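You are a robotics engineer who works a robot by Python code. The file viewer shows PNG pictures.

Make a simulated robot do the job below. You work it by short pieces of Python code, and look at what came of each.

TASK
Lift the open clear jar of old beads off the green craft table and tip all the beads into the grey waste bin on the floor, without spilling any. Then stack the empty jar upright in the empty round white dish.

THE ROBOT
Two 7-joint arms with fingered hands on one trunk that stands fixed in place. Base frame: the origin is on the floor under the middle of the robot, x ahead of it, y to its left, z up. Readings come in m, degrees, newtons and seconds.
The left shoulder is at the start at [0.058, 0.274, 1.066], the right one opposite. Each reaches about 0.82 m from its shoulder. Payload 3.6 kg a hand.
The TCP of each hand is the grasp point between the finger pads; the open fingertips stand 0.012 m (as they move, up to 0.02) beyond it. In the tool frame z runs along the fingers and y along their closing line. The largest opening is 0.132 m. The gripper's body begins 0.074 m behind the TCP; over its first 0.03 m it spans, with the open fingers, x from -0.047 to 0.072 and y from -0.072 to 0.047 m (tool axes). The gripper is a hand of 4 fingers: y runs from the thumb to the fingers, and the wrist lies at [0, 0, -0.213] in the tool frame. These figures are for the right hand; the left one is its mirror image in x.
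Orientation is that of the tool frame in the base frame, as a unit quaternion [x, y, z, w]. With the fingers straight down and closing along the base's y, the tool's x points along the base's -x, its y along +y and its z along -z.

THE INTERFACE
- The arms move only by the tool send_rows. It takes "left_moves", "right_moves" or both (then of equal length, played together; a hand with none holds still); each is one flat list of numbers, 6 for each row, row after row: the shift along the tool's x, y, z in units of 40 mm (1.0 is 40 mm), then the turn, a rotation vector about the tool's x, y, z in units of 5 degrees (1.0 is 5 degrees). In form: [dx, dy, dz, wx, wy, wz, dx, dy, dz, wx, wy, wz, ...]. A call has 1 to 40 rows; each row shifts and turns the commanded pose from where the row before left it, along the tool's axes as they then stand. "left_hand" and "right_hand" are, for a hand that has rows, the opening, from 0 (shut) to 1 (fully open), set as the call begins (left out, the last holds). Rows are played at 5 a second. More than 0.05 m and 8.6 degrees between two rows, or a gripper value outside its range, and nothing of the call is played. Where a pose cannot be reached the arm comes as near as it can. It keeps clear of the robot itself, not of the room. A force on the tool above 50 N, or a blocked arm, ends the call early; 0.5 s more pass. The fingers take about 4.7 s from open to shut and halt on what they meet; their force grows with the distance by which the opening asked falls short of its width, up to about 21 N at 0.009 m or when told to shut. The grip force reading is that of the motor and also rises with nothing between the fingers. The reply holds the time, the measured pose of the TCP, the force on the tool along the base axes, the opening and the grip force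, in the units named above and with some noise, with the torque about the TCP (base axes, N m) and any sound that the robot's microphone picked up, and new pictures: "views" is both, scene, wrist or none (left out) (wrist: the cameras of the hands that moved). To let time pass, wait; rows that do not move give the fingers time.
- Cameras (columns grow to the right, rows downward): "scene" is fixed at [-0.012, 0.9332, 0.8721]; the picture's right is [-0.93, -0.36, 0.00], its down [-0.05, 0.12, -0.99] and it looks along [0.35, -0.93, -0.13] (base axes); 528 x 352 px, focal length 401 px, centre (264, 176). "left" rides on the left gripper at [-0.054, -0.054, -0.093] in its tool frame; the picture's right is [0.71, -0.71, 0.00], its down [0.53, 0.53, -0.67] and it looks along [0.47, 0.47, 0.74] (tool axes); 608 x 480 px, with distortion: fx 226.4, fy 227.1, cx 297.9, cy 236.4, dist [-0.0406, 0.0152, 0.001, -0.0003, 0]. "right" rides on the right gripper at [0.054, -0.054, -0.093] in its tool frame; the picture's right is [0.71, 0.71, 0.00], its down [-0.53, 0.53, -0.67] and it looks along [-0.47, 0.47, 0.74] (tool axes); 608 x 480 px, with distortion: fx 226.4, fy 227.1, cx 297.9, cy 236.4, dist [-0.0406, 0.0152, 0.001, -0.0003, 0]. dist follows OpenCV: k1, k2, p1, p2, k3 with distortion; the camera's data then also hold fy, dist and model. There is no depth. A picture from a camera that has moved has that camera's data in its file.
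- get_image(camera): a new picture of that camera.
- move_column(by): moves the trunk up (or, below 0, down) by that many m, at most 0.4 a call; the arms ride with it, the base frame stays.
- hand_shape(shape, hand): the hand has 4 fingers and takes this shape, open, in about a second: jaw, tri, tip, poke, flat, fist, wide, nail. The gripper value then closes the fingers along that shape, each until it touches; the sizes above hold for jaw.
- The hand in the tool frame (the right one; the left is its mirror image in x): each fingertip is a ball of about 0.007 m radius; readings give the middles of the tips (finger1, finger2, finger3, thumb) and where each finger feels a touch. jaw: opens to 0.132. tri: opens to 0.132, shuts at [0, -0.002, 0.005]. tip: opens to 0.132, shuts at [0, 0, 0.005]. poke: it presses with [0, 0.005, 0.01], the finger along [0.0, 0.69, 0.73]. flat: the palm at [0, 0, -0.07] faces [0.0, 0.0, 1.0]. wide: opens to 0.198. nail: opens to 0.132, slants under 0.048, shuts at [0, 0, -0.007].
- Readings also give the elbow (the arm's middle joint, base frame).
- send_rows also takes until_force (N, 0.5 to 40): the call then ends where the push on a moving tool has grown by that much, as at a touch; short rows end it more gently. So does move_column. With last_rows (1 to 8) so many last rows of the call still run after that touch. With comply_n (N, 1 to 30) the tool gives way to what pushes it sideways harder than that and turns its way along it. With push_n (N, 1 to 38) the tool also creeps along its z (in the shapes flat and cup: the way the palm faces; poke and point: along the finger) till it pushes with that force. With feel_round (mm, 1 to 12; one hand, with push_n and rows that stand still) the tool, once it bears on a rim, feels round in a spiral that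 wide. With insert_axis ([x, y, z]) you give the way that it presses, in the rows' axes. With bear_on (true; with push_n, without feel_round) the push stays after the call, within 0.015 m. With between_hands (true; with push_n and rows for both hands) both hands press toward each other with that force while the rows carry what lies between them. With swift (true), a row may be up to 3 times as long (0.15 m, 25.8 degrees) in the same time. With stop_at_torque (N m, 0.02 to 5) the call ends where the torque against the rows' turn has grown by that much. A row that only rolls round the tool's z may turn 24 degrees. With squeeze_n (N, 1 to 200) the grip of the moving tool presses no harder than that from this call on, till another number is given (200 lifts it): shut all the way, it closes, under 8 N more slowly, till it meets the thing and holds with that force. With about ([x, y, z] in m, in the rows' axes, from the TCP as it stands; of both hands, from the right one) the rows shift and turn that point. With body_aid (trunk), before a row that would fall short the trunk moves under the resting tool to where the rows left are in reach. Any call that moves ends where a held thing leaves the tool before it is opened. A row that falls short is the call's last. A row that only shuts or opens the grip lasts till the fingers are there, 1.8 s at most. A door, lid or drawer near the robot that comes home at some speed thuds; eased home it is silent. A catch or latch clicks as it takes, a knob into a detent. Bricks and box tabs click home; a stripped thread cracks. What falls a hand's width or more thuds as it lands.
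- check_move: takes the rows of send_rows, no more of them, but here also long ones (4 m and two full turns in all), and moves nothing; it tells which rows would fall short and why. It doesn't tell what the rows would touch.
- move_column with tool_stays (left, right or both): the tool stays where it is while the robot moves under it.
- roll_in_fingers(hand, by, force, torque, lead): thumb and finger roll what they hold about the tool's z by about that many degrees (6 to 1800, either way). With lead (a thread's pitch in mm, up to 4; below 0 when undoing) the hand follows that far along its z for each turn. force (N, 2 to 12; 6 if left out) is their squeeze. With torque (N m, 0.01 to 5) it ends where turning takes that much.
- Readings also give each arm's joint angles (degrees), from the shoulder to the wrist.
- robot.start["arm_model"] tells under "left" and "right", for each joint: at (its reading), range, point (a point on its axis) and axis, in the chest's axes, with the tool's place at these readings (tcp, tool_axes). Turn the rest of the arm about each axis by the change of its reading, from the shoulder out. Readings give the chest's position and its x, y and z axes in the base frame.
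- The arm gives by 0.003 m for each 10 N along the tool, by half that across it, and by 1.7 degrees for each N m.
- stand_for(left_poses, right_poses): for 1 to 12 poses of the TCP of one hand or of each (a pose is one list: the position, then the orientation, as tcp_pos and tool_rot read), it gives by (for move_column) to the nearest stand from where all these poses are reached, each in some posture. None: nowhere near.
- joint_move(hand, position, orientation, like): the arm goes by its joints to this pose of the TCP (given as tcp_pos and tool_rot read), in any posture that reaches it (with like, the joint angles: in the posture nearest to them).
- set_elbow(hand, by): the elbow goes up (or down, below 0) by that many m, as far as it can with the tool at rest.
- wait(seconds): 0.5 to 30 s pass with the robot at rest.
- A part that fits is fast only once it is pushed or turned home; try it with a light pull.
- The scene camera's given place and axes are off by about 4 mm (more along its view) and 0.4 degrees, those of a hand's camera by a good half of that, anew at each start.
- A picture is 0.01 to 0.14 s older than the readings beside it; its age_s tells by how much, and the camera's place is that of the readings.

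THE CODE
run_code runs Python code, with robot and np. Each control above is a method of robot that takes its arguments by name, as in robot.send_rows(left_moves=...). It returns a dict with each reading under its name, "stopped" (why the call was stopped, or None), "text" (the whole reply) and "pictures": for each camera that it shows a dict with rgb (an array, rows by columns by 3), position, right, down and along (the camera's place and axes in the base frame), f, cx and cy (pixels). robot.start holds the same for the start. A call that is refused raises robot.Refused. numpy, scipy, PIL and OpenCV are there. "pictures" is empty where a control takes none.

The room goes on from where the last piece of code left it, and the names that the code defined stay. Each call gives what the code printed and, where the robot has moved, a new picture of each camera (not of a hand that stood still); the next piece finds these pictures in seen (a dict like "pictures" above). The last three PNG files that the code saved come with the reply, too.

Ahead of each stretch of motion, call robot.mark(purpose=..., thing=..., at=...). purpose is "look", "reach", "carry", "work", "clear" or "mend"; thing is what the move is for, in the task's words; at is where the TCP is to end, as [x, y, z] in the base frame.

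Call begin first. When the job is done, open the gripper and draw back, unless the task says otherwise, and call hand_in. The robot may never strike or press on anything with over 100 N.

Request:
begin()

```text
The code runs in /workdir/runs/start0.
t: 0.0
left_tcp_pos: [0.3543, -0.018, 1.0668]
left_tool_rot: [0.001, 1.0, 0.0, 0.0]
left_force: [0.0, 0.2, 0.4]
left_moment: [-0.01, -0.02, 0.02]
left_gripper_width: 0.1319
left_gripper_force: 0.0
left_shape: jaw
left_fingertips: [[-0.0731, 0.0007, 0.006], [0.0, 0.073, 0.0052], [0.0733, 0.0003, 0.0056], [0.0002, -0.073, 0.005]]
left_joint angles: [114.4, 26.3, -57.1, 89.4, -68.0, 107.0, 4.2]
left_elbow: [0.3424, 0.2559, 1.1899]
right_tcp_pos: [0.338, -0.386, 1.0852]
right_tool_rot: [0.0, 1.0, -0.001, 0.0]
right_force: [-0.3, -0.1, 0.1]
right_moment: [-0.01, 0.0, 0.01]
right_gripper_width: 0.132
right_gripper_force: 0.0
right_shape: jaw
right_fingertips: [[0.0718, 0.0001, 0.0057], [-0.0001, 0.0721, 0.0053], [-0.0726, 0.0003, 0.0047], [-0.0004, -0.0733, 0.0049]]
right_joint angles: [91.9, 96.0, -46.9, 112.1, 121.7, -115.3, -42.1]
right_elbow: [0.1467, -0.5603, 1.1604]
trunk travel left (down, up): [-0.318, 0.357]
chest position: [0.0185, 0.0002, 1.0403]
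chest axes: [[0.9965, -0.0002, -0.0832], [0.0002, 1.0, 0.0001], [0.0832, -0.0001, 0.9965]]
at 0 s; pictures: scene, right, left
```

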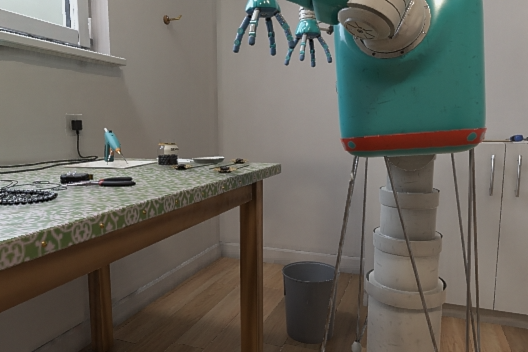

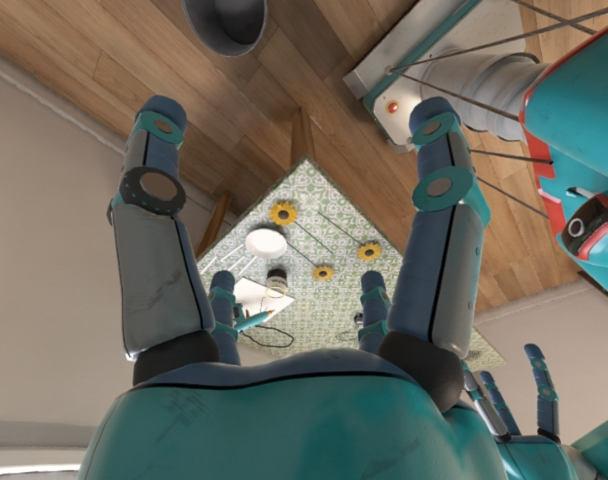

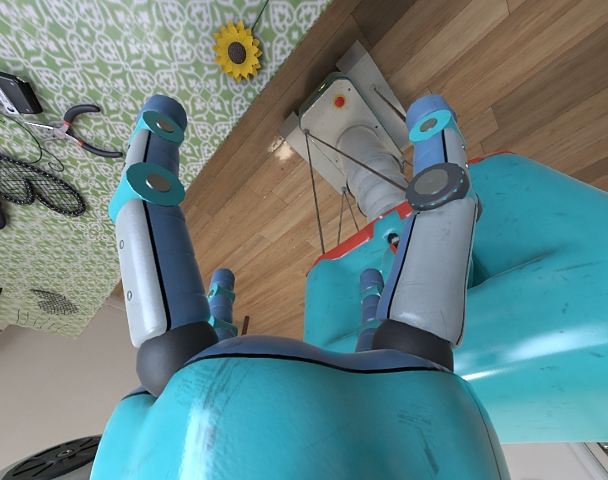

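```python
import numpy as np, cv2
from PIL import Image
print(robot.start.keys())
print(robot.start['arm_model'])
P=robot.start['pictures']
for k,v in P.items():
    print(k,{a:b for a,b in v.items() if a!='rgb'})
def save(rgb,name,box=None,s=1):
    im=Image.fromarray(np.asarray(rgb).astype(np.uint8))
    if box: im=im.crop(box)
    im=im.resize((int(im.width*s),int(im.height*s)),Image.LANCZOS)
    im.save(name)
save(P['scene']['rgb'],'a.png',(90,110,290,210),6)
save(P['right']['rgb'],'b.png',(190,150,410,370),5)
save(P['scene']['rgb'],'c.png',None,2.5)
```

```text
dict_keys(['stopped', 'text', 't', 'left_tcp_pos', 'left_tool_rot', 'left_force', 'left_moment', 'left_gripper_width', 'left_gripper_force', 'left_shape', 'left_fingertips', 'left_joint angles', 'left_elbow', 'right_tcp_pos', 'right_tool_rot', 'right_force', 'right_moment', 'right_gripper_width', 'right_gripper_force', 'right_shape', 'right_fingertips', 'right_joint angles', 'right_elbow', 'trunk travel left (down, up)', 'chest position', 'chest axes', 'pictures', 'arm_model'])
{'left': {'at': [114.44, 26.32, -57.08, 89.37, -67.95, 106.97, 4.16], 'range': [[-66.0, 170.0], [-23.0, 147.0], [-147.0, 147.0], [2.0, 144.0], [-164.0, 164.0], [-115.0, 115.0], [-172.0, 172.0]], 'point': [[0.019, 0.2146, 0.0014], [0.0373, 0.2743, 0.0286], [0.1214, 0.2772, 0.0696], [0.3146, 0.2561, 0.1734], [0.3322, 0.1694, 0.2124], [0.3138, -0.0174, 0.2682], [0.3183, -0.0174, 0.2134]], 'axis': [[0.0002, -0.9554, -0.2955], [-0.4145, -0.269, 0.8694], [-0.8985, -0.0309, -0.438], [0.4266, -0.2973, -0.8542], [0.0939, 0.9539, -0.2851], [0.9939, -0.0732, 0.0824], [-0.0827, -0.0001, 0.9966]], 'slides': [False, False, False, False, False, False, False], 'tcp': [0.3314, -0.0174, 0.056], 'tool_axes': [[-0.9966, 0.0008, -0.0827], [0.0008, 1.0, 0.0001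], [0.0827, 0.0001, -0.9966]]}, 'right': {'at': [91.93, 96.04, -46.89, 112.14, 121.73, -115.25, -42.06], 'range': [[-66.0, 170.0], [-23.0, 147.0], [-147.0, 147.0], [2.0, 144.0], [-164.0, 164.0], [-115.0, 115.0], [-172.0, 172.0]], 'point': [[0.019, -0.2145, 0.0015], [0.0391, -0.2764, 0.0213], [0.0572, -0.364, 0.0491], [0.1195, -0.5582, 0.1323], [0.1847, -0.5179, 0.1911], [0.2961, -0.3864, 0.2843], [0.3006, -0.3864, 0.2295]], 'axis': [[-0.0003, -0.9553, 0.2956], [0.0344, -0.2954, -0.9548], [0.1931, -0.9354, 0.2964], [-0.6953, 0.0827, 0.714], [0.5685, 0.6711, 0.4759], [0.7397, -0.6702, 0.0614], [0.0832, 0.0006, -0.9965]], 'slides': [False, False, False, False, False, False, False], 'tcp': [0.3138, -0.3863, 0.0722], 'tool_axes': [[-0.9965, 0.0004, -0.0832], [0.0003, 1.0, 0.0006], [0.0832, 0.0006, -0.9965]]}}
scene {'position': array([-0.012 ,  0.9332,  0.8721]), 'right': array([-0.9341, -0.357 ,  0.    ]), 'down': array([-0.0468,  0.1225, -0.9914]), 'along': array([ 0.3539, -0.926 , -0.1312]), 'f': 400.6, 'cx': 264.0, 'cy': 176.0, 'age_s': 0.05}
right {'position': array([ 0.2834, -0.4415,  1.1772]), 'right': array([-0.7067,  0.7075,  0.0012]), 'down': array([0.5266, 0.5249, 0.6687]), 'along': array([ 0.4725,  0.4732, -0.7435]), 'f': 226.4, 'cx': 297.9, 'cy': 236.4, 'fy': 227.1, 'dist': array([-0.0406,  0.0152,  0.001 , -0.0003,  0.    ]), 'model': 'radial', 'age_s': 0.031}
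left {'position': array([ 0.407 , -0.0721,  1.1611]), 'right': array([-0.7081, -0.7061,  0.0026]), 'down': array([-0.5234,  0.5273,  0.6693]), 'along': array([-0.474 ,  0.4726, -0.743 ]), 'f': 226.4, 'cx': 297.9, 'cy': 236.4, 'fy': 227.1, 'dist': array([-0.0406,  0.0152,  0.001 , -0.0003,  0.    ]), 'model': 'radial', 'age_s': 0.046}
at 0 s; pictures: a.png, b.png, c.png
```

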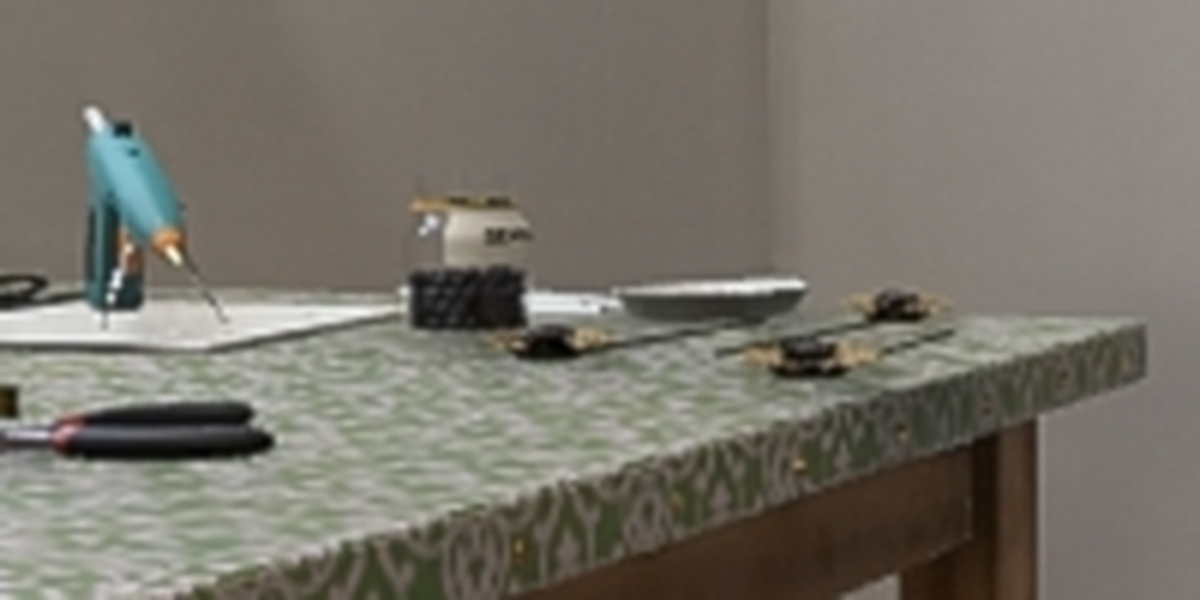

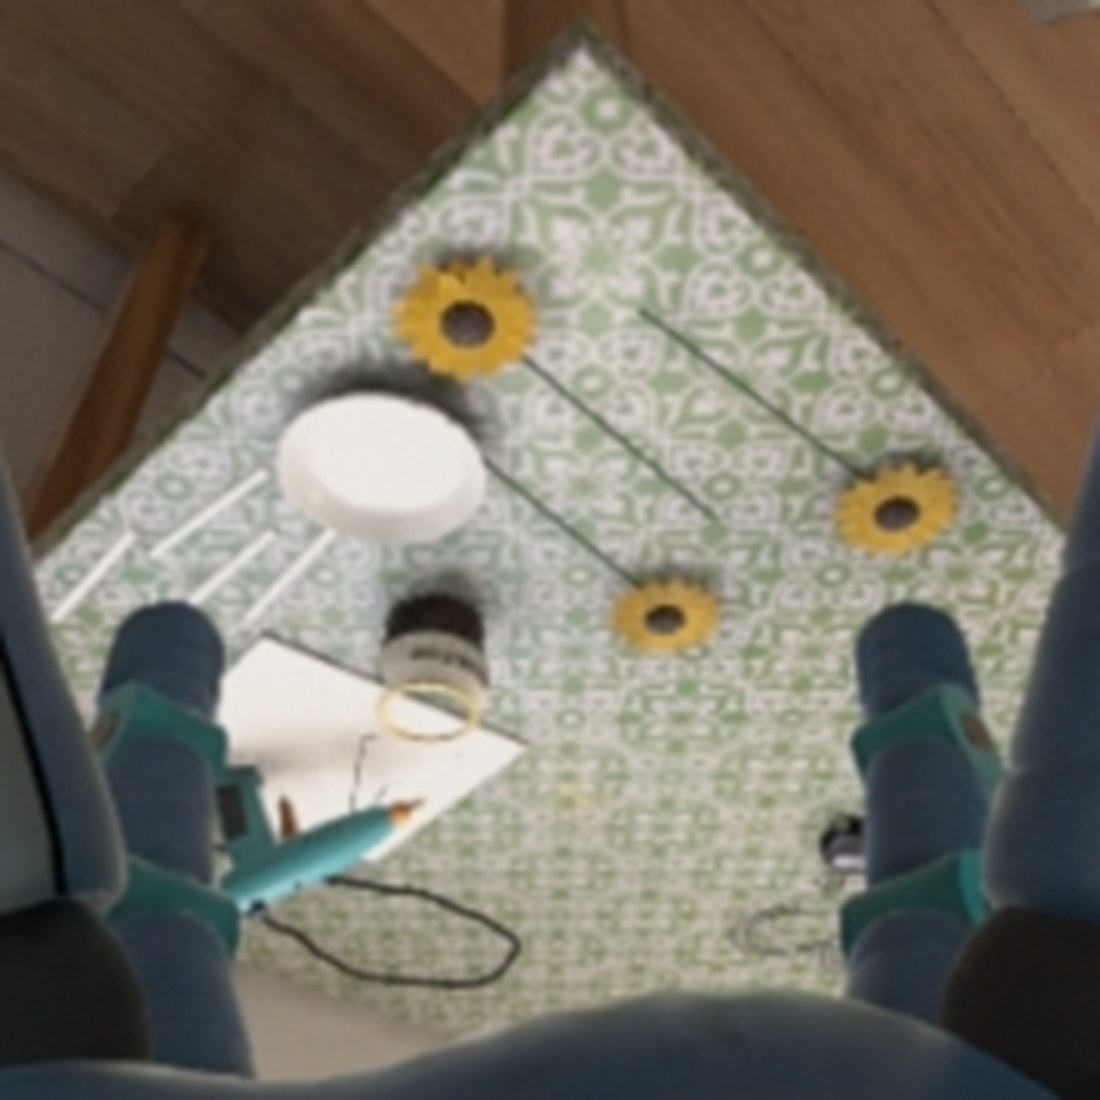

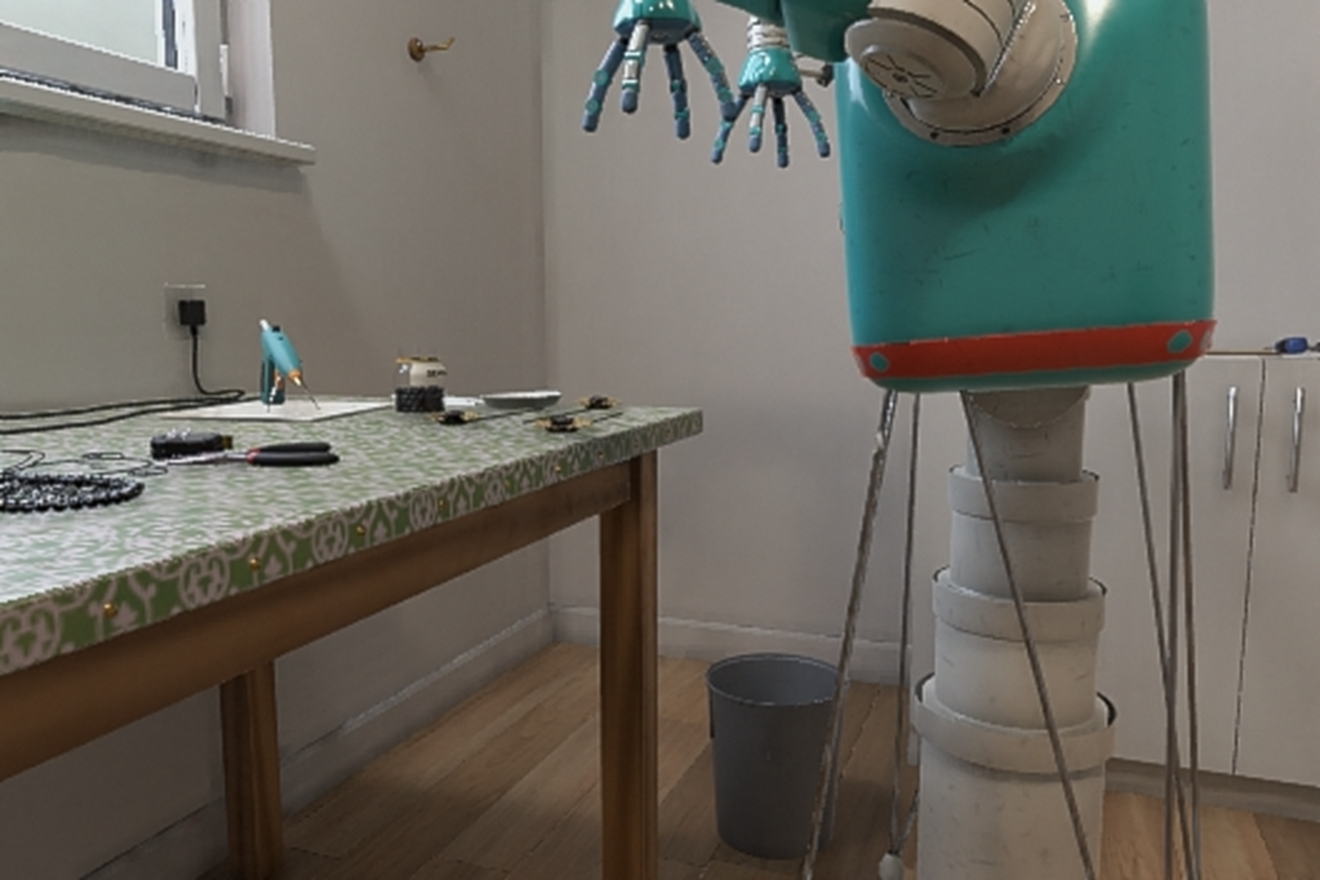

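```python
from scipy.spatial.transform import Rotation as Rot
from scipy.optimize import least_squares
np.set_printoptions(precision=4,suppress=True,linewidth=160)
def Kof(c): return np.array([[c['f'],0,c['cx']],[0,c.get('fy',c['f']),c['cy']],[0,0,1.]])
def ray(c,u,v):
    if 'dist' in c:
        x,y=cv2.undistortPointsIter(np.array([[[u,v]]],float),Kof(c),np.array(c['dist']),None,None,(3,100,1e-9))[0,0]
    else: x,y=(u-c['cx'])/c['f'],(v-c['cy'])/c['f']
    d=x*np.array(c['right'])+y*np.array(c['down'])+np.array(c['along'])
    return np.array(c['position']),d/np.linalg.norm(d)
def proj(c,p):
    p=np.atleast_2d(p)-np.array(c['position'])
    q=np.stack([p@np.array(c['right']),p@np.array(c['down']),p@np.array(c['along'])],1)
    uv,_=cv2.projectPoints(q,np.zeros(3),np.zeros(3),Kof(c),np.array(c.get('dist',np.zeros(5)),float))
    return uv[:,0]
def onz(c,u,v,z):
    o,d=ray(c,u,v); return o+d*(z-o[2])/d[2]
def tri(*obs):
    A=np.zeros((3,3));b=np.zeros(3);R=[]
    for c,u,v in obs:
        o,d=ray(c,u,v);M=np.eye(3)-np.outer(d,d);A+=M;b+=M@o;R.append((o,M))
    p=np.linalg.solve(A,b)
    return p,[round(float(np.linalg.norm(M@(p-o))),4) for o,M in R]
S,Rc,Lc=P['scene'],P['right'],P['left']
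sa=lambda x,y:(S,90+x/6-.5,110+y/6-.5)
rb=lambda x,y:(Rc,190+x/5-.5,150+y/5-.5)
print('corner',tri(sa(1145,320),rb(582,45)))
print('fl1',tri(sa(895,295),rb(467,322)))
print('fl2',tri(sa(808,343),rb(895,512)))
print('fl2 L',tri((Lc,236,52),rb(895,512)))
print('fl3',tri(sa(548,330),rb(663,620)))
print('dish',tri(sa(710,287),rb(381,467)))
print('ring',tri(sa(466,205),rb(428,710)))
print('mat corner',tri(sa(215,348),rb(525,745)))
print('nozzle',tri(sa(180,265),rb(420,803)))
def avg(cam,n=8):
    ims=[robot.get_image(camera=cam)['pictures'][cam] for i in range(n)]
    c=dict(ims[-1]); c['rgb']=np.mean([i['rgb'] for i in ims],0); return c
S2=avg('scene');R2=avg('right')
print(R2['position'],R2['along'])
save(S2['rgb'],'a.png',(145,130,235,175),14)
save(R2['rgb'],'b.png',(160,0,300,80),8)
save(S2['rgb'],'c.png',(265,245,365,352),9)
```

```text
corner (array([ 0.402 , -0.3001,  0.7433]), [0.0003, 0.0003])
fl1 (array([ 0.5264, -0.247 ,  0.7571]), [0.0006, 0.0006])
fl2 (array([ 0.4564, -0.0023,  0.7585]), [0.0006, 0.0006])
fl2 L (array([ 0.4569, -0.0001,  0.7559]), [0.0001, 0.0001])
fl3 (array([ 0.602 , -0.0224,  0.7578]), [0.0007, 0.0007])
dish (array([ 0.623 , -0.2179,  0.7604]), [0.0011, 0.0011])
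ring (array([ 0.7049, -0.1092,  0.8106]), [0.0016, 0.0016])
mat corner (array([0.7597, 0.0192, 0.7489]), [0.0024, 0.0024])
nozzle (array([ 0.8148, -0.0226,  0.785 ]), [0.0037, 0.0037])
[ 0.2834 -0.4415  1.1772] [ 0.4725  0.4732 -0.7435]
at 0 s; pictures: a.png, b.png, c.png
```

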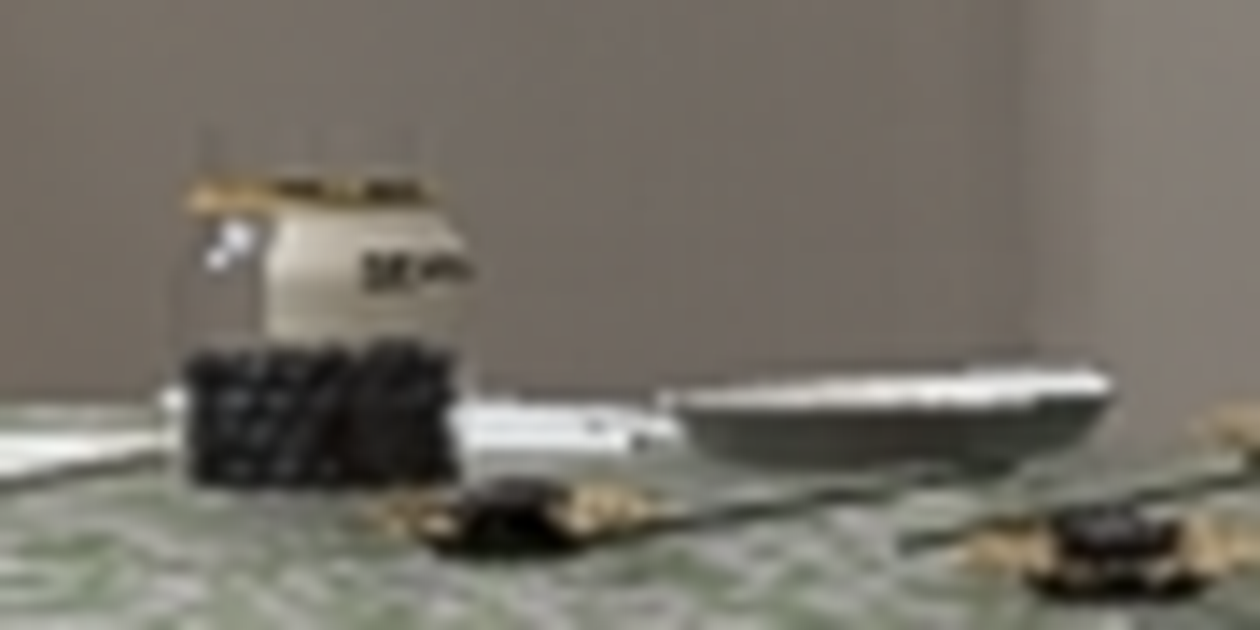

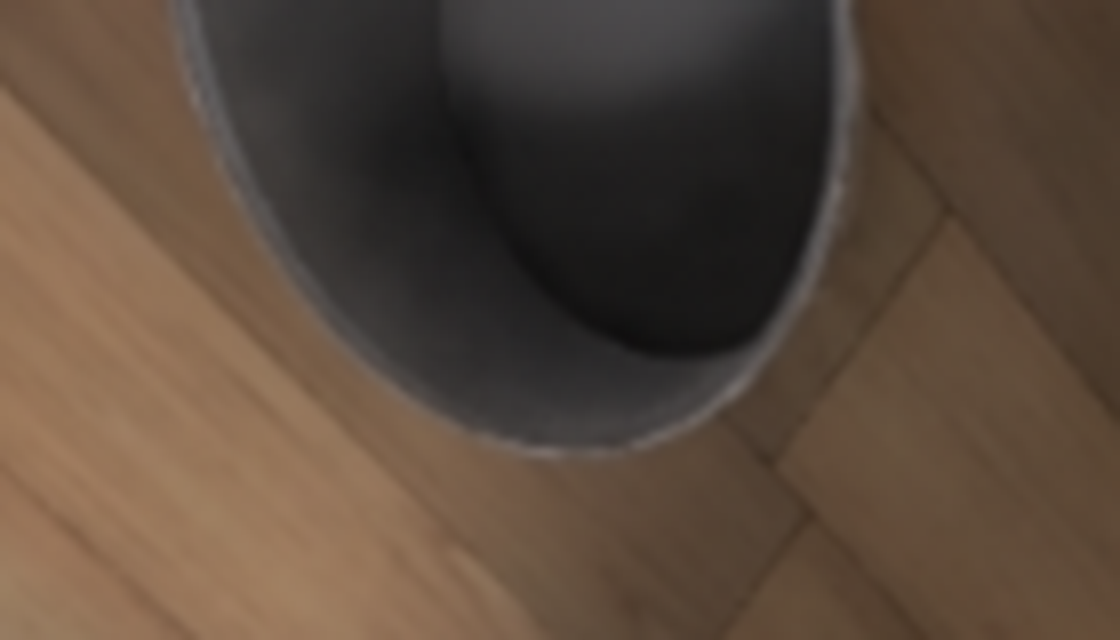

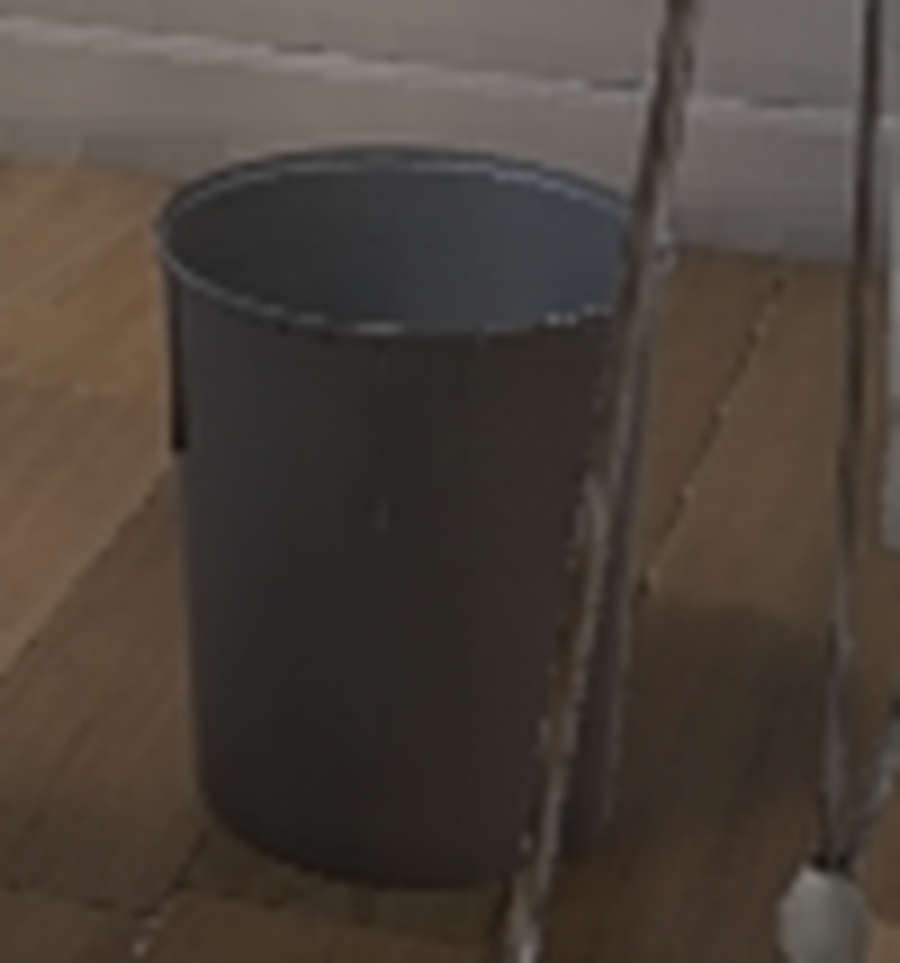

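```python
def fitcirc(obs,x0,fixz=None):
    def res(x):
        r=[]
        z=x[2] if fixz is None else fixz
        th=np.linspace(0,2*np.pi,1500)
        pts=np.stack([x[0]+x[3]*np.cos(th),x[1]+x[3]*np.sin(th),z+0*th],1)
        cache={}
        for c,u,v in obs:
            if id(c) not in cache: cache[id(c)]=proj(c,pts)
            uv=cache[id(c)]
            d=np.linalg.norm(uv-[u,v],axis=1);i=min(np.argmin(d),len(th)-2)
            t=uv[i+1]-uv[i];t/=np.linalg.norm(t)
            e=np.array([u,v])-uv[i]
            r.append(t[0]*e[1]-t[1]*e[0])
        return r
    s=least_squares(res,x0,diff_step=1e-4)
    return s.x,np.round(s.fun,2)
b1=[(R2,160+x/8-.5,y/8-.5) for x,y in [(180,10),(205,120),(260,240),(340,342),(440,418),(560,455),(660,440),(745,380),(810,280),(843,170),(848,50)]]
b2=[(S2,265+x/9-.5,245+y/9-.5) for x,y in [(160,238),(220,182),(370,157),(520,172),(610,205),(668,260),(590,315),(480,334),(370,330),(250,303),(185,270)]]
print('bin',fitcirc(b1+b2,[0.3,-0.6,0.28,0.11]))
b3=[(S2,265+x/9-.5,245+y/9-.5) for x,y in [(200,790),(240,842),(320,877),(410,886),(490,878),(580,845),(605,810)]]
b4=[(R2,160+x/8-.5,y/8-.5) for x,y in [(440,30),(460,140),(520,255),(600,335),(690,358)]]
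print('bin bottom',fitcirc(b3+b4,[0.3,-0.6,0.0,0.09]))
d1=[rb(x,y) for x,y in [(277,462),(300,415),(370,393),(440,410),(486,470),(465,520),(400,542),(330,527),(290,497)]]
d2=[(S2,145+x/14-.5,130+y/14-.5) for x,y in [(665,403),(1113,382)]]
print('dish',fitcirc(d1+d2,[0.62,-0.22,0.76,0.05]))
print('dish',fitcirc(d1,[0.62,-0.22,0.76,0.05],0.762))
# jar in scene: plane through the jar
J=np.array([0.705,-0.109,0.78])
def atplane(c,u,v,J):
    o,d=ray(c,u,v);n=np.array(J)-o;n[2]=0;n/=np.linalg.norm(n)
    return o+d*((J-o)@n)/(d@n)
for n,(x,y) in dict(bl=(168,400),br=(478,400),bot=(320,488),beadl=(187,420),beadr=(458,420),beadtop=(320,350),ringl=(188,198),ringr=(440,190),topl=(202,128),topr=(420,128),sh=(470,250)).items():
    print(n,atplane(S2,145+x/14-.5,130+y/14-.5,J))
save(R2['rgb'],'b.png',(235,215,315,305),12)
g=S2['rgb'][130:175,145:195]; g=np.clip((g-80)*4,0,255); save(g,'a.png',None,20)
```

```text
bin (array([ 0.3831, -0.6426,  0.2572,  0.1184]), array([ 0.02,  0.63,  0.68,  0.25, -0.1 , -0.18, -0.07, -0.13,  0.12,  0.58,  0.61, -0.36, -0.69, -0.65, -0.81, -1.17, -0.1 , -0.43, -0.33, -0.48, -0.68,
       -0.67]))
bin bottom (array([ 0.3837, -0.6465, -0.0139,  0.0947]), array([ 0.65,  0.56,  0.27, -0.34, -0.64, -0.06,  0.2 ,  0.45, -0.17, -0.85, -0.21,  0.06]))
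dish (array([ 0.6233, -0.2162,  0.7613,  0.0529]), array([ 0.14,  0.09, -0.18, -0.17, -0.01,  0.24, -0.12, -0.37,  0.04,  0.26,  0.26]))
dish (array([ 0.6227, -0.2166,  0.7604,  0.0527]), array([ 0.16,  0.11, -0.15, -0.13,  0.03,  0.26, -0.11, -0.36,  0.05]))
bl [ 0.7314 -0.0908  0.7657]
br [ 0.6768 -0.1284  0.7643]
bot [ 0.7053 -0.1088  0.7456]
beadl [ 0.7282 -0.093   0.7612]
beadr [ 0.6805 -0.1259  0.76  ]
beadtop [ 0.7045 -0.1093  0.776 ]
ringl [ 0.7267 -0.0941  0.8097]
ringr [ 0.6825 -0.1245  0.8108]
topl [ 0.7238 -0.096   0.8248]
topr [ 0.6857 -0.1223  0.8244]
sh [ 0.6775 -0.1279  0.7975]
at 0 s; pictures: b.png, a.png
```

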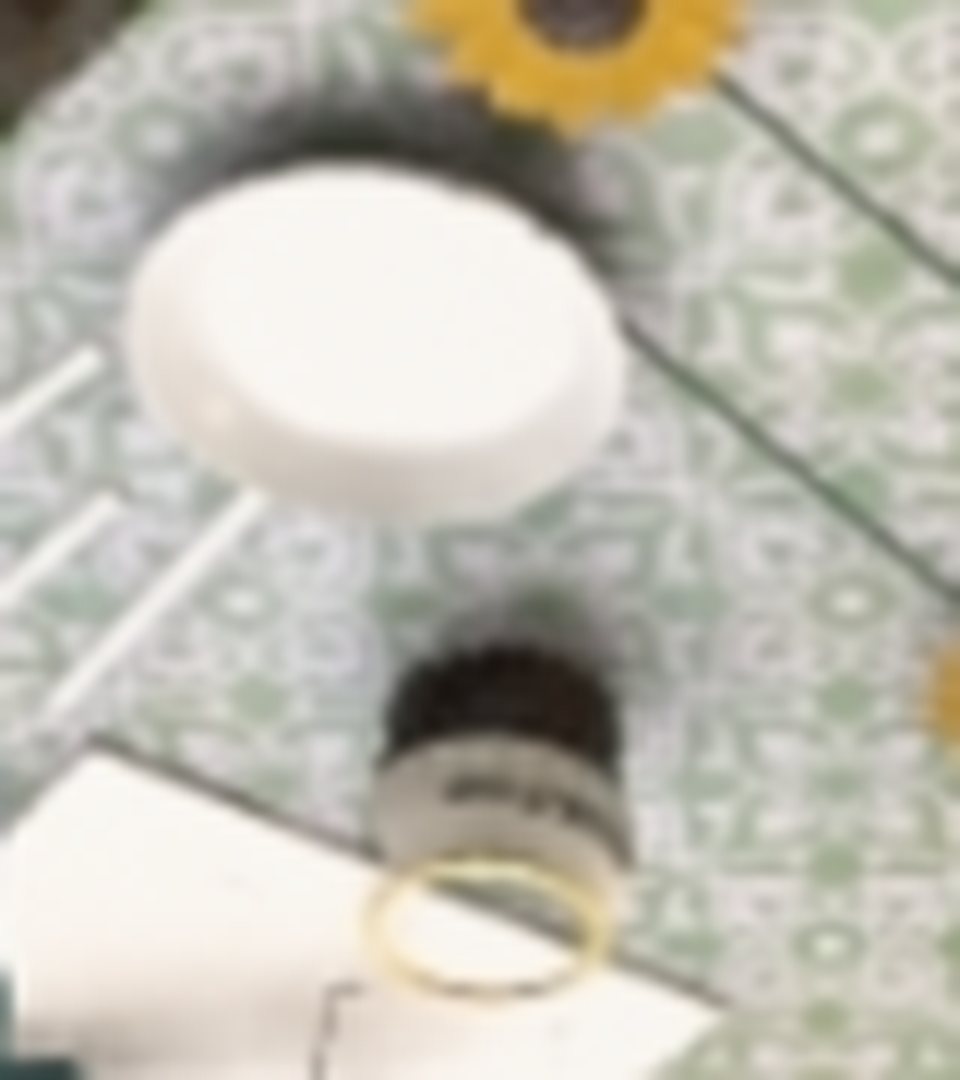

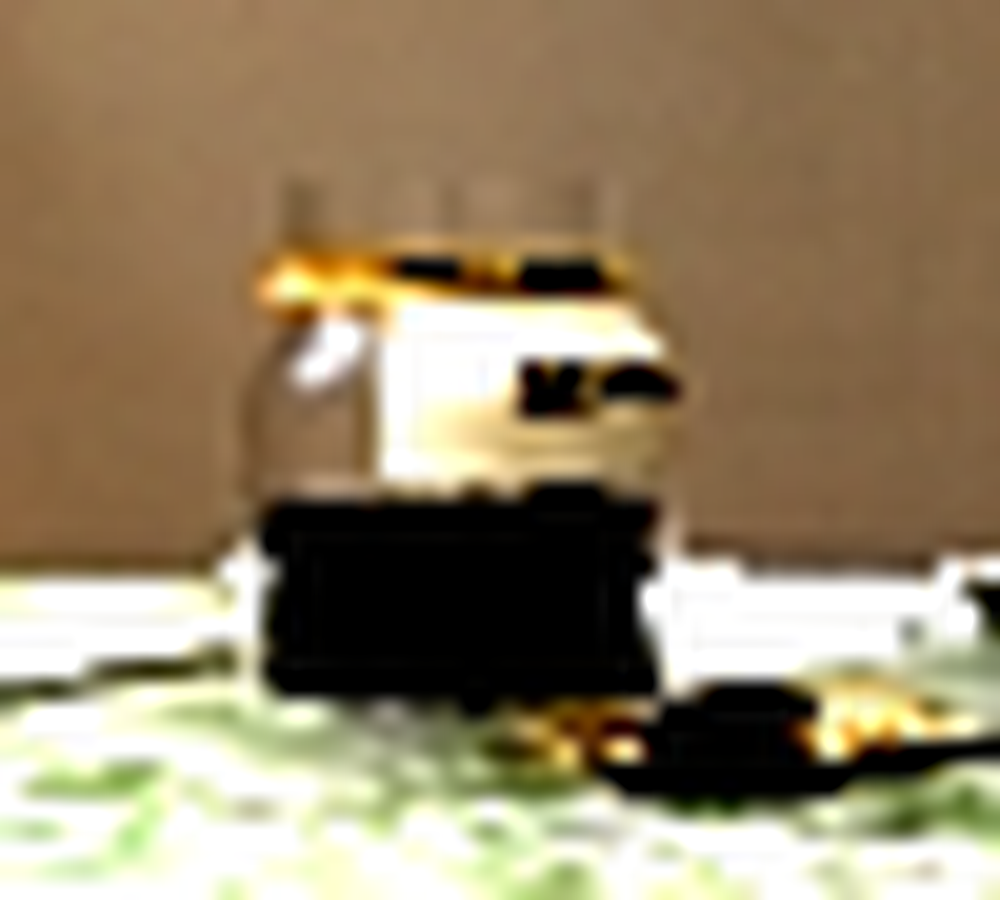

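```python
AM=robot.start['arm_model']
def fk(q,side='right',chest=None):
    m=AM[side];R=np.eye(3);t=np.zeros(3);pts=[]
    for i in range(7):
        p=np.array(m['point'][i]);a=np.array(m['axis'][i]);a=a/np.linalg.norm(a)
        pts.append(R@p+t)
        Ri=Rot.from_rotvec(a*np.radians(q[i]-m['at'][i])).as_matrix()
        t=t+R@(p-Ri@p);R=R@Ri
    tcp=R@np.array(m['tcp'])+t;T=R@np.array(m['tool_axes']).T
    cp,cR=chest
    return cp+cR@tcp,cR@T,np.array([cp+cR@p for p in pts])
def chest_of(r): return np.array(r['chest position']),np.array(r['chest axes']).T
st=robot.start
ch0=chest_of(st)
print(fk(st['right_joint angles'],'right',ch0))
print(Rot.from_quat(st['right_tool_rot']).as_matrix())
print(ch0[1]@np.array(AM['right']['tool_axes']))
# finger model overlay
def tool(r,side='right'): return np.array(r[side+'_tcp_pos']),Rot.from_quat(r[side+'_tool_rot']).as_matrix()
def draw(c,polys,name,box=None,s=2,col=(255,0,0)):
    im=Image.fromarray(np.asarray(c['rgb']).astype(np.uint8))
    if box is None: box=(0,0,im.width,im.height)
    im=im.crop(box);im=np.array(im.resize((int(im.width*s),int(im.height*s)),Image.LANCZOS))
    for pl in polys:
        uv=(proj(c,pl)+.5-np.array(box[:2]))*s
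        if len(uv)==1: cv2.circle(im,tuple(int(round(x)) for x in uv[0]),3,col,-1)
        else: cv2.polylines(im,[np.round(uv*16).astype(np.int32)],False,col,1,cv2.LINE_AA,4)
    Image.fromarray(im).save(name)
pol=[]
for side in ['right','left']:
    p,T=tool(st,side)
    for tip in st[side+'_fingertips']:
        tip=np.array(tip);u=tip*[1,1,0];u/=np.linalg.norm(u)
        base=u*0.033+[0,0,-0.082]
        pol.append(p+np.linspace(base,tip,10)@T.T)
draw(R2,pol[:4],'a.png')
draw(S2,pol,'b.png',(220,0,350,80),9)
```

```text
(array([ 0.3373, -0.3863,  1.0859]), array([[-0.9999,  0.0001, -0.001 ],
       [ 0.0002,  1.    ,  0.0001],
       [ 0.001 ,  0.0001, -0.9999]]), array([[ 0.0375, -0.2143,  1.0402],
       [ 0.0592, -0.2762,  1.0582],
       [ 0.0796, -0.3638,  1.0844],
       [ 0.1487, -0.558 ,  1.1621],
       [ 0.2186, -0.5177,  1.2152],
       [ 0.3375, -0.3863,  1.2988],
       [ 0.3374, -0.3863,  1.2438]]))
[[-1.     0.     0.   ]
 [ 0.     1.    -0.002]
 [-0.    -0.002 -1.   ]]
[[-0.9861  0.0006 -0.1658]
 [ 0.0005  1.      0.0007]
 [ 0.1658  0.0007 -0.9861]]
at 0 s; pictures: a.png, b.png
```

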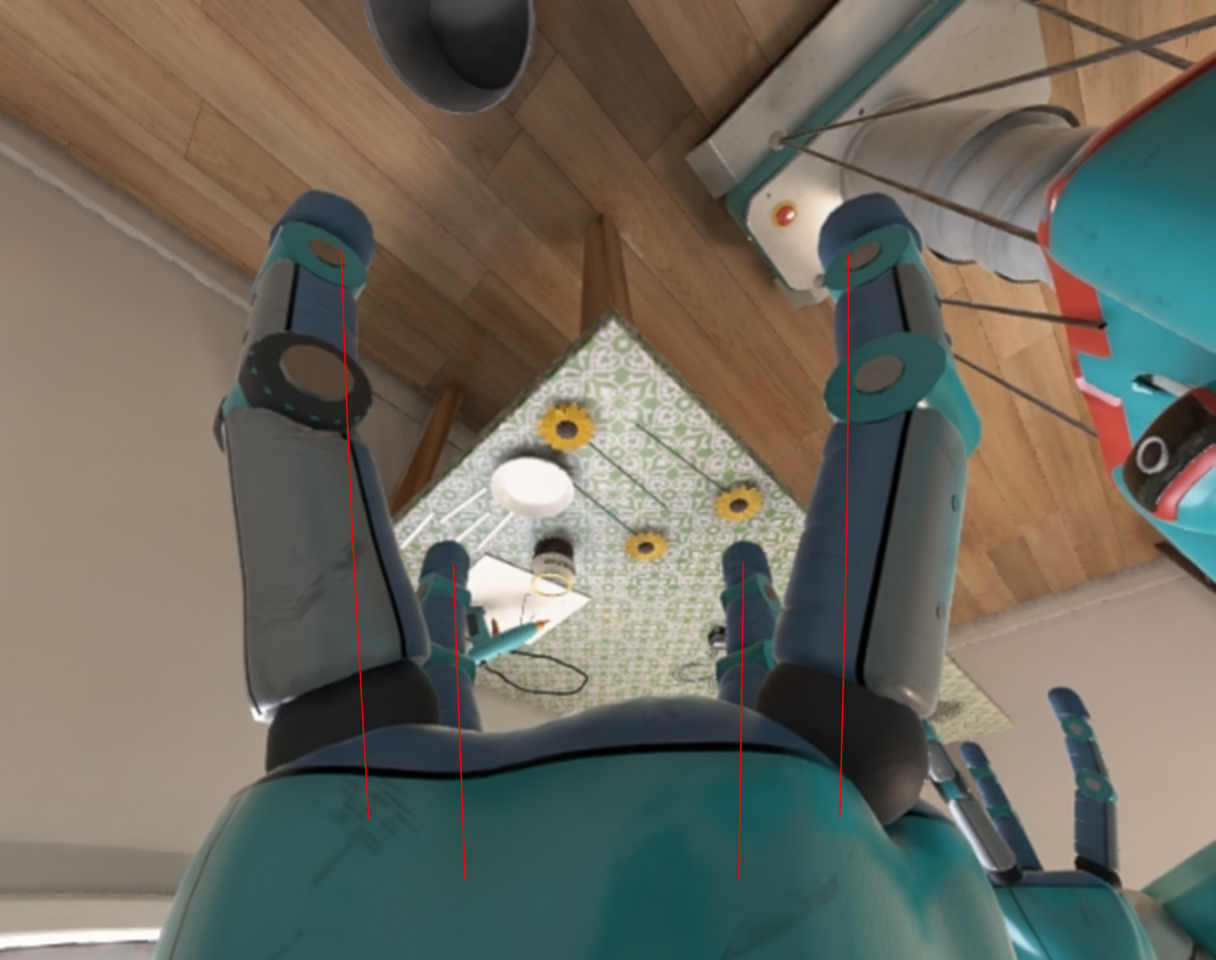

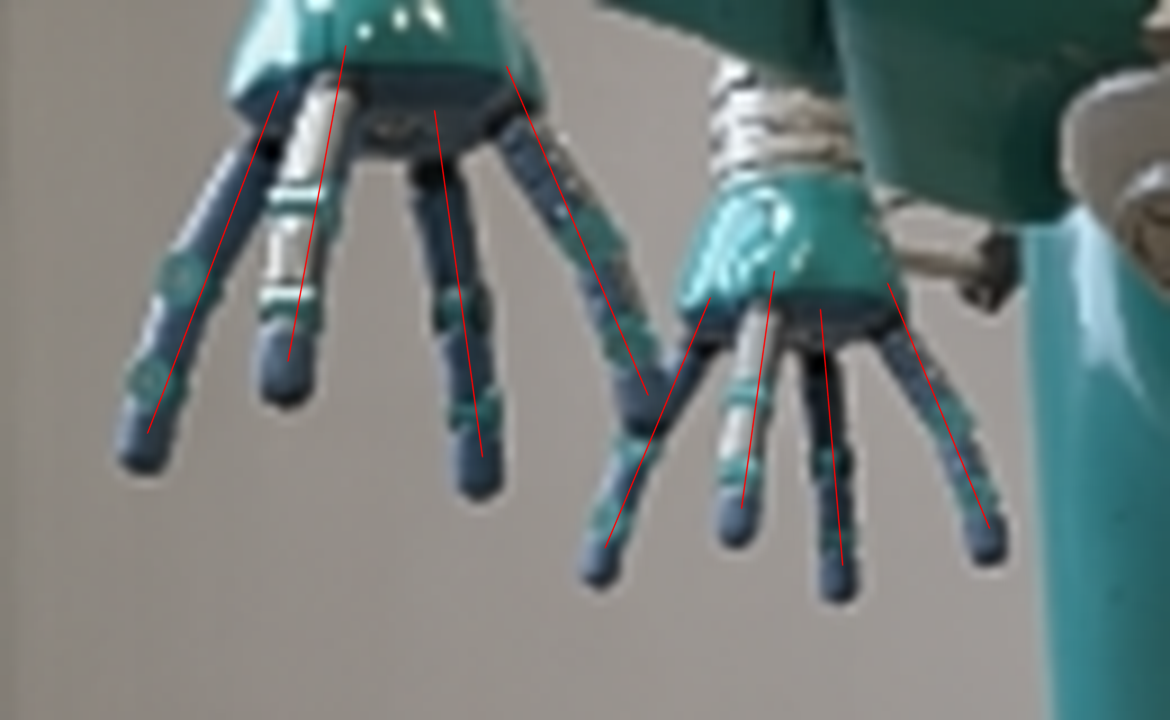

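```python
def ori(psi,al,th=0,cam='near'):
    # psi: azimuth of the far/pour direction, al: slant of the hand from the jar's axis, th: tilt of the jar toward psi
    f=np.array([np.cos(np.radians(psi)),np.sin(np.radians(psi)),0]);up=np.array([0,0,1.])
    b=np.radians(al-th)
    z=np.sin(b)*f-np.cos(b)*up; y=np.cos(b)*f+np.sin(b)*up; x=np.cross(y,z)
    G=np.stack([x,y,z],1)
    yt={'near':[-1,1,0],'left':[-1,-1,0],'right':[1,1,0],'far':[1,-1,0]}[cam];yt=np.array(yt)/np.sqrt(2)
    Gt=np.stack([np.cross(yt,[0,0,1]),yt,[0,0,1]],1)
    return G@Gt.T
for cam in ['near','left','right']: print(cam,ori(0,38,0,cam)@[0.054,-0.054,-0.093])
def pose(p,T): return list(map(float,p))+list(map(float,Rot.from_matrix(T).as_quat()))
B=np.array([0.383,-0.643,0.262])
for psi in [90,110,130,150,180]:
    for zt in [0.36,0.42]:
        ps=[pose([B[0],B[1],zt],ori(psi,38,th)) for th in [60,90,120,155]]
        r=robot.stand_for(right_poses=ps);print(psi,zt,r['text'][:200].replace('\n',' | '))
r=robot.stand_for(right_poses=[pose([0.705,-0.109,0.785],ori(20,38))]);print(r['text'])
```

```text
near [-0.1174 -0.      0.0263]
left [-0.0573 -0.0764  0.0733]
right [-0.0573  0.0764  0.0733]
90 0.36 by: -0.3
90 0.42 by: -0.3
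110 0.36 by: -0.3
110 0.42 by: -0.3
130 0.36 by: -0.3
130 0.42 by: -0.3
150 0.36 by: -0.3
150 0.42 by: -0.3
180 0.36 by: None
180 0.42 by: -0.3
by: -0.2
at 0 s; pictures: scene
```

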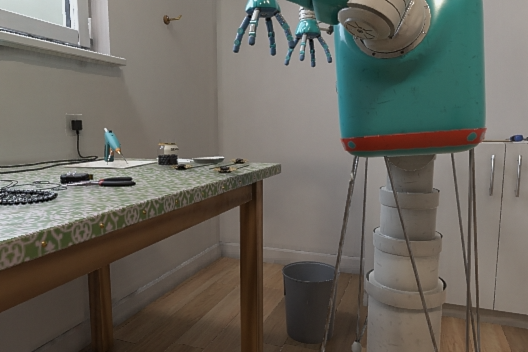

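```python
def ori(psi,al,th=0,cam='near'):
    f=np.array([np.cos(np.radians(psi)),np.sin(np.radians(psi)),0]);up=np.array([0,0,1.])
    b=np.radians(al-th)
    z=np.sin(b)*f-np.cos(b)*up; y=np.cos(b)*f+np.sin(b)*up; x=np.cross(y,z)
    G=np.stack([x,y,z],1)
    yt={'near':[-1,1,0],'right':[-1,-1,0],'left':[1,1,0],'far':[1,-1,0]}[cam];yt=np.array(yt)/np.sqrt(2)
    Gt=np.stack([np.cross(yt,[0,0,1]),yt,[0,0,1]],1)
    return G@Gt.T
rng=np.array(AM['right']['range'])
def ik(p,T,q0,chest,w=0.0003):
    q0=np.clip(q0,rng[:,0]+.01,rng[:,1]-.01)
    def res(q):
        pp,TT,_=fk(q,'right',chest)
        lim=np.maximum(0,np.abs(q-rng.mean(1))-(np.diff(rng)[:,0]/2-12))
        return np.r_[(pp-p)*10,Rot.from_matrix(TT@T.T).as_rotvec()*2,w*(q-q0),0.0005*lim]
    s=least_squares(res,q0,bounds=(rng[:,0],rng[:,1]),max_nfev=30)
    return s.x,np.linalg.norm(s.fun[:3])/10,np.degrees(np.linalg.norm(s.fun[3:6])/2)
def interp(a,b,n):
    rv=Rot.from_matrix(b[1]@a[1].T).as_rotvec()
    return [(a[0]+(np.array(b[0])-a[0])*s,Rot.from_rotvec(rv*s).as_matrix()@a[1]) for s in np.linspace(0,1,n+1)[1:]]
def sim(cam,psi0,psi1,al=38,d0=0):
    q=np.array(st['right_joint angles']);cur=tool(st);dz=0
    W=[('pre',[0.67,-0.125,0.90],ori(psi0,al,0,cam),d0),('grasp',[0.70,-0.11,0.785],ori(psi0,al,0,cam),d0),('lift',[0.66,-0.16,0.88],ori(psi0,al,0,cam),d0),
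       ('side',[0.45,-0.52,0.86],ori((psi0+psi1)/2-15,al,0,cam),d0),('down',[0.42,-0.55,0.56],ori((psi0+psi1)/2-15,al,0,cam),-.31),
       ('45',[B[0],B[1],0.38],ori(psi1,al,45,cam),-.31),('90',[B[0]+.02,B[1]-.03,0.33],ori(psi1,al,90,cam),-.31),('125',[B[0]+.02,B[1]-.03,0.35],ori(psi1,al,125,cam),-.31),('155',[B[0]+.01,B[1]-.02,0.41],ori(psi1,al,155,cam),-.31)]
    print('---',cam,psi0,psi1)
    for n,p,T,d in W:
        me=0
        for i,(pp,TT) in enumerate(interp(cur,(np.array(p),T),5)):
            ch=(ch0[0]+[0,0,dz+(d-dz)*(i+1)/5],ch0[1])
            q,e,ea=ik(pp,TT,q,ch);me=max(me,e)
        cur=(np.array(p),T);dz=d
        pts=fk(q,'right',ch)[2]
        print(n,np.round(q),round(me,3),round(ea,1),'elb',np.round(pts[3],2),'wr',np.round(pts[5],2))
sim('near',30,120);sim('left',30,120)
```

```text
--- near 30 120
pre [ 82.  43. -62.  77.  71. -61. -22.] 0.0 0.0 elb [ 0.35 -0.39  1.04] wr [ 0.56 -0.19  1.07]
grasp [ 76.  32. -66.  61.  67. -49. -29.] 0.0 0.0 elb [ 0.36 -0.35  0.98] wr [ 0.59 -0.18  0.95]
lift [ 78.  48. -62.  82.  71. -58. -23.] 0.0 0.0 elb [ 0.34 -0.42  1.03] wr [ 0.55 -0.23  1.05]
side [  31.   98.  -39.   83.  139.  -64. -122.] 0.0 0.0 elb [ 0.1  -0.59  1.08] wr [ 0.38 -0.63  1.03]
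down [  25.  105.  -39.   82.  148.  -65. -130.] 0.0 0.0 elb [ 0.09 -0.58  0.8 ] wr [ 0.35 -0.66  0.73]
45 [  28.   90.  -51.   83.   89.  -58. -162.] 0.0 0.0 elb [ 0.12 -0.59  0.73] wr [ 0.37 -0.62  0.59]
90 [  17.   78.  -52.   93.   10.  -61. -107.] 0.0 0.0 elb [ 0.1  -0.58  0.65] wr [ 0.32 -0.53  0.46]
125 [ 16.  63. -58.  81. -30. -84. -90.] 0.0 0.0 elb [ 0.11 -0.55  0.58] wr [ 0.3  -0.49  0.36]
155 [  19.   56.  -63.   66.  -50. -103.  -83.] 0.0 0.0 elb [ 0.13 -0.52  0.55] wr [ 0.3  -0.5   0.31]
--- left 30 120
pre [ 84.  43. -65.  77.  73. -59.  69.] 0.0 0.0 elb [ 0.35 -0.39  1.05] wr [ 0.56 -0.19  1.07]
grasp [ 77.  32. -68.  61.  69. -47.  62.] 0.0 0.0 elb [ 0.36 -0.35  0.99] wr [ 0.59 -0.18  0.95]
lift [ 80.  49. -65.  82.  72. -57.  68.] 0.0 0.0 elb [ 0.34 -0.42  1.04] wr [ 0.55 -0.23  1.05]
side [ 35.  99. -44.  84. 141. -63. -33.] 0.0 0.0 elb [ 0.11 -0.59  1.09] wr [ 0.38 -0.63  1.03]
down [ 30. 105. -45.  82. 149. -65. -41.] 0.0 0.0 elb [ 0.09 -0.58  0.8 ] wr [ 0.35 -0.66  0.73]
45 [ 32.  91. -56.  83.  90. -57. -72.] 0.0 0.0 elb [ 0.12 -0.59  0.73] wr [ 0.37 -0.62  0.59]
90 [ 20.  79. -57.  93.  10. -60. -14.] 0.0 0.0 elb [ 0.11 -0.58  0.66] wr [ 0.32 -0.53  0.46]
125 [ 18.  64. -62.  81. -28. -85.   2.] 0.0 0.0 elb [ 0.12 -0.55  0.58] wr [ 0.3  -0.49  0.36]
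155 [  21.   57.  -66.   66.  -48. -104.    8.] 0.0 0.0 elb [ 0.13 -0.52  0.55] wr [ 0.3  -0.5   0.31]
at 0 s; pictures: none, as the robot has not moved
```

```python
def rows_from(cur,poses):
    rows=[];p,T=cur
    for pp,TT in poses:
        rows+=list(T.T@(np.array(pp)-p)/0.04)+list(np.degrees(Rot.from_matrix(T.T@TT).as_rotvec())/5)
        p,T=np.array(pp),TT
    return [float(x) for x in rows]
def ease(n):
    s=np.linspace(0,1,n+1)[1:]; return s*s*(3-2*s)
def line(a,b,n):
    rv=Rot.from_matrix(b[1]@a[1].T).as_rotvec()
    return [(a[0]+(np.array(b[0])-a[0])*s,Rot.from_rotvec(rv*s).as_matrix()@a[1]) for s in ease(n)]
def stats(rows):
    a=np.array(rows).reshape(-1,6);return len(a),round(np.linalg.norm(a[:,:3],axis=1).max()*.04,4),round(np.linalg.norm(a[:,3:],axis=1).max()*5,2)
def show(r):
    print('\n'.join(l for l in r['text'].split('\n') if not l.startswith('left_') or 'tcp' in l))
cur=tool(st)
tgt=(np.array([0.682,-0.128,0.875]),ori(40,38))
path=line(cur,tgt,18)
# bow the path upward a little so it comes in from above
path=[(p+[0,0,0.05*4*s*(1-s)*s*1.5],T) for (p,T),s in zip(path,ease(18))]
rows=rows_from(cur,path);print(stats(rows))
c=robot.check_move(right_moves=rows);print(c['text'])
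```

```text
(18, np.float64(0.0379), np.float64(3.19))
every row is in reach
right fingertips at the last pose, as now bent (base frame): [[0.62, -0.113, 0.841], [0.681, -0.061, 0.904], [0.747, -0.139, 0.904], [0.685, -0.192, 0.841]]
at 0 s; pictures: scene
```

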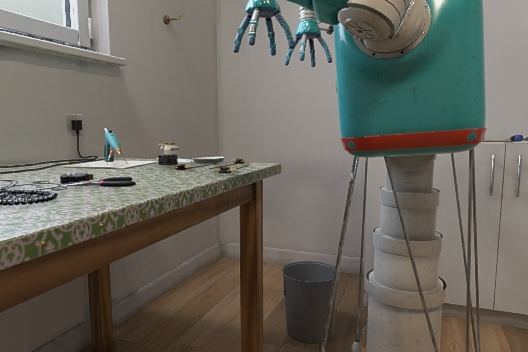

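```python
robot.mark(purpose='reach',thing='open clear jar of old beads',at=[0.682,-0.128,0.875])
r=robot.send_rows(right_moves=rows,right_hand=0.70);show(r)
r1=r;cmd=path[-1]
R3=avg('right');S3=avg('scene')
save(R3['rgb'],'a.png',(150,0,450,240),4)
save(S3['rgb'],'b.png',(125,70,255,180),9)
```

```text
t: 4.8
left_tcp_pos: [0.3542, -0.0179, 1.0669]
right_tcp_pos: [0.6808, -0.1281, 0.8769]
right_tool_rot: [0.041, 0.945, 0.219, 0.239]
right_force: [0.0, 0.3, -0.8]
right_moment: [0.04, 0.03, 0.0]
right_gripper_width: 0.0927
right_gripper_force: 0.1
right_shape: jaw
right_fingertips: [[0.0533, 0.0006, 0.0067], [0.0002, 0.0528, 0.0067], [-0.0528, 0.0006, 0.0062], [0.0002, -0.0528, 0.0051]]
right_joint angles: [79.6, 41.0, -59.6, 69.9, 78.7, -57.7, -41.5]
right_elbow: [0.3501, -0.3883, 1.0236]
right joints allow a turn about the tool's z of: [220.0, -130.0]
trunk travel left (down, up): [-0.318, 0.357]
chest position: [0.018, 0.0005, 1.0406]
chest axes: [[0.9965, -0.0001, -0.084], [0.0001, 1.0, 0.0], [0.084, 0.0, 0.9965]]
at 5 s; pictures: scene, right, a.png, b.png
```

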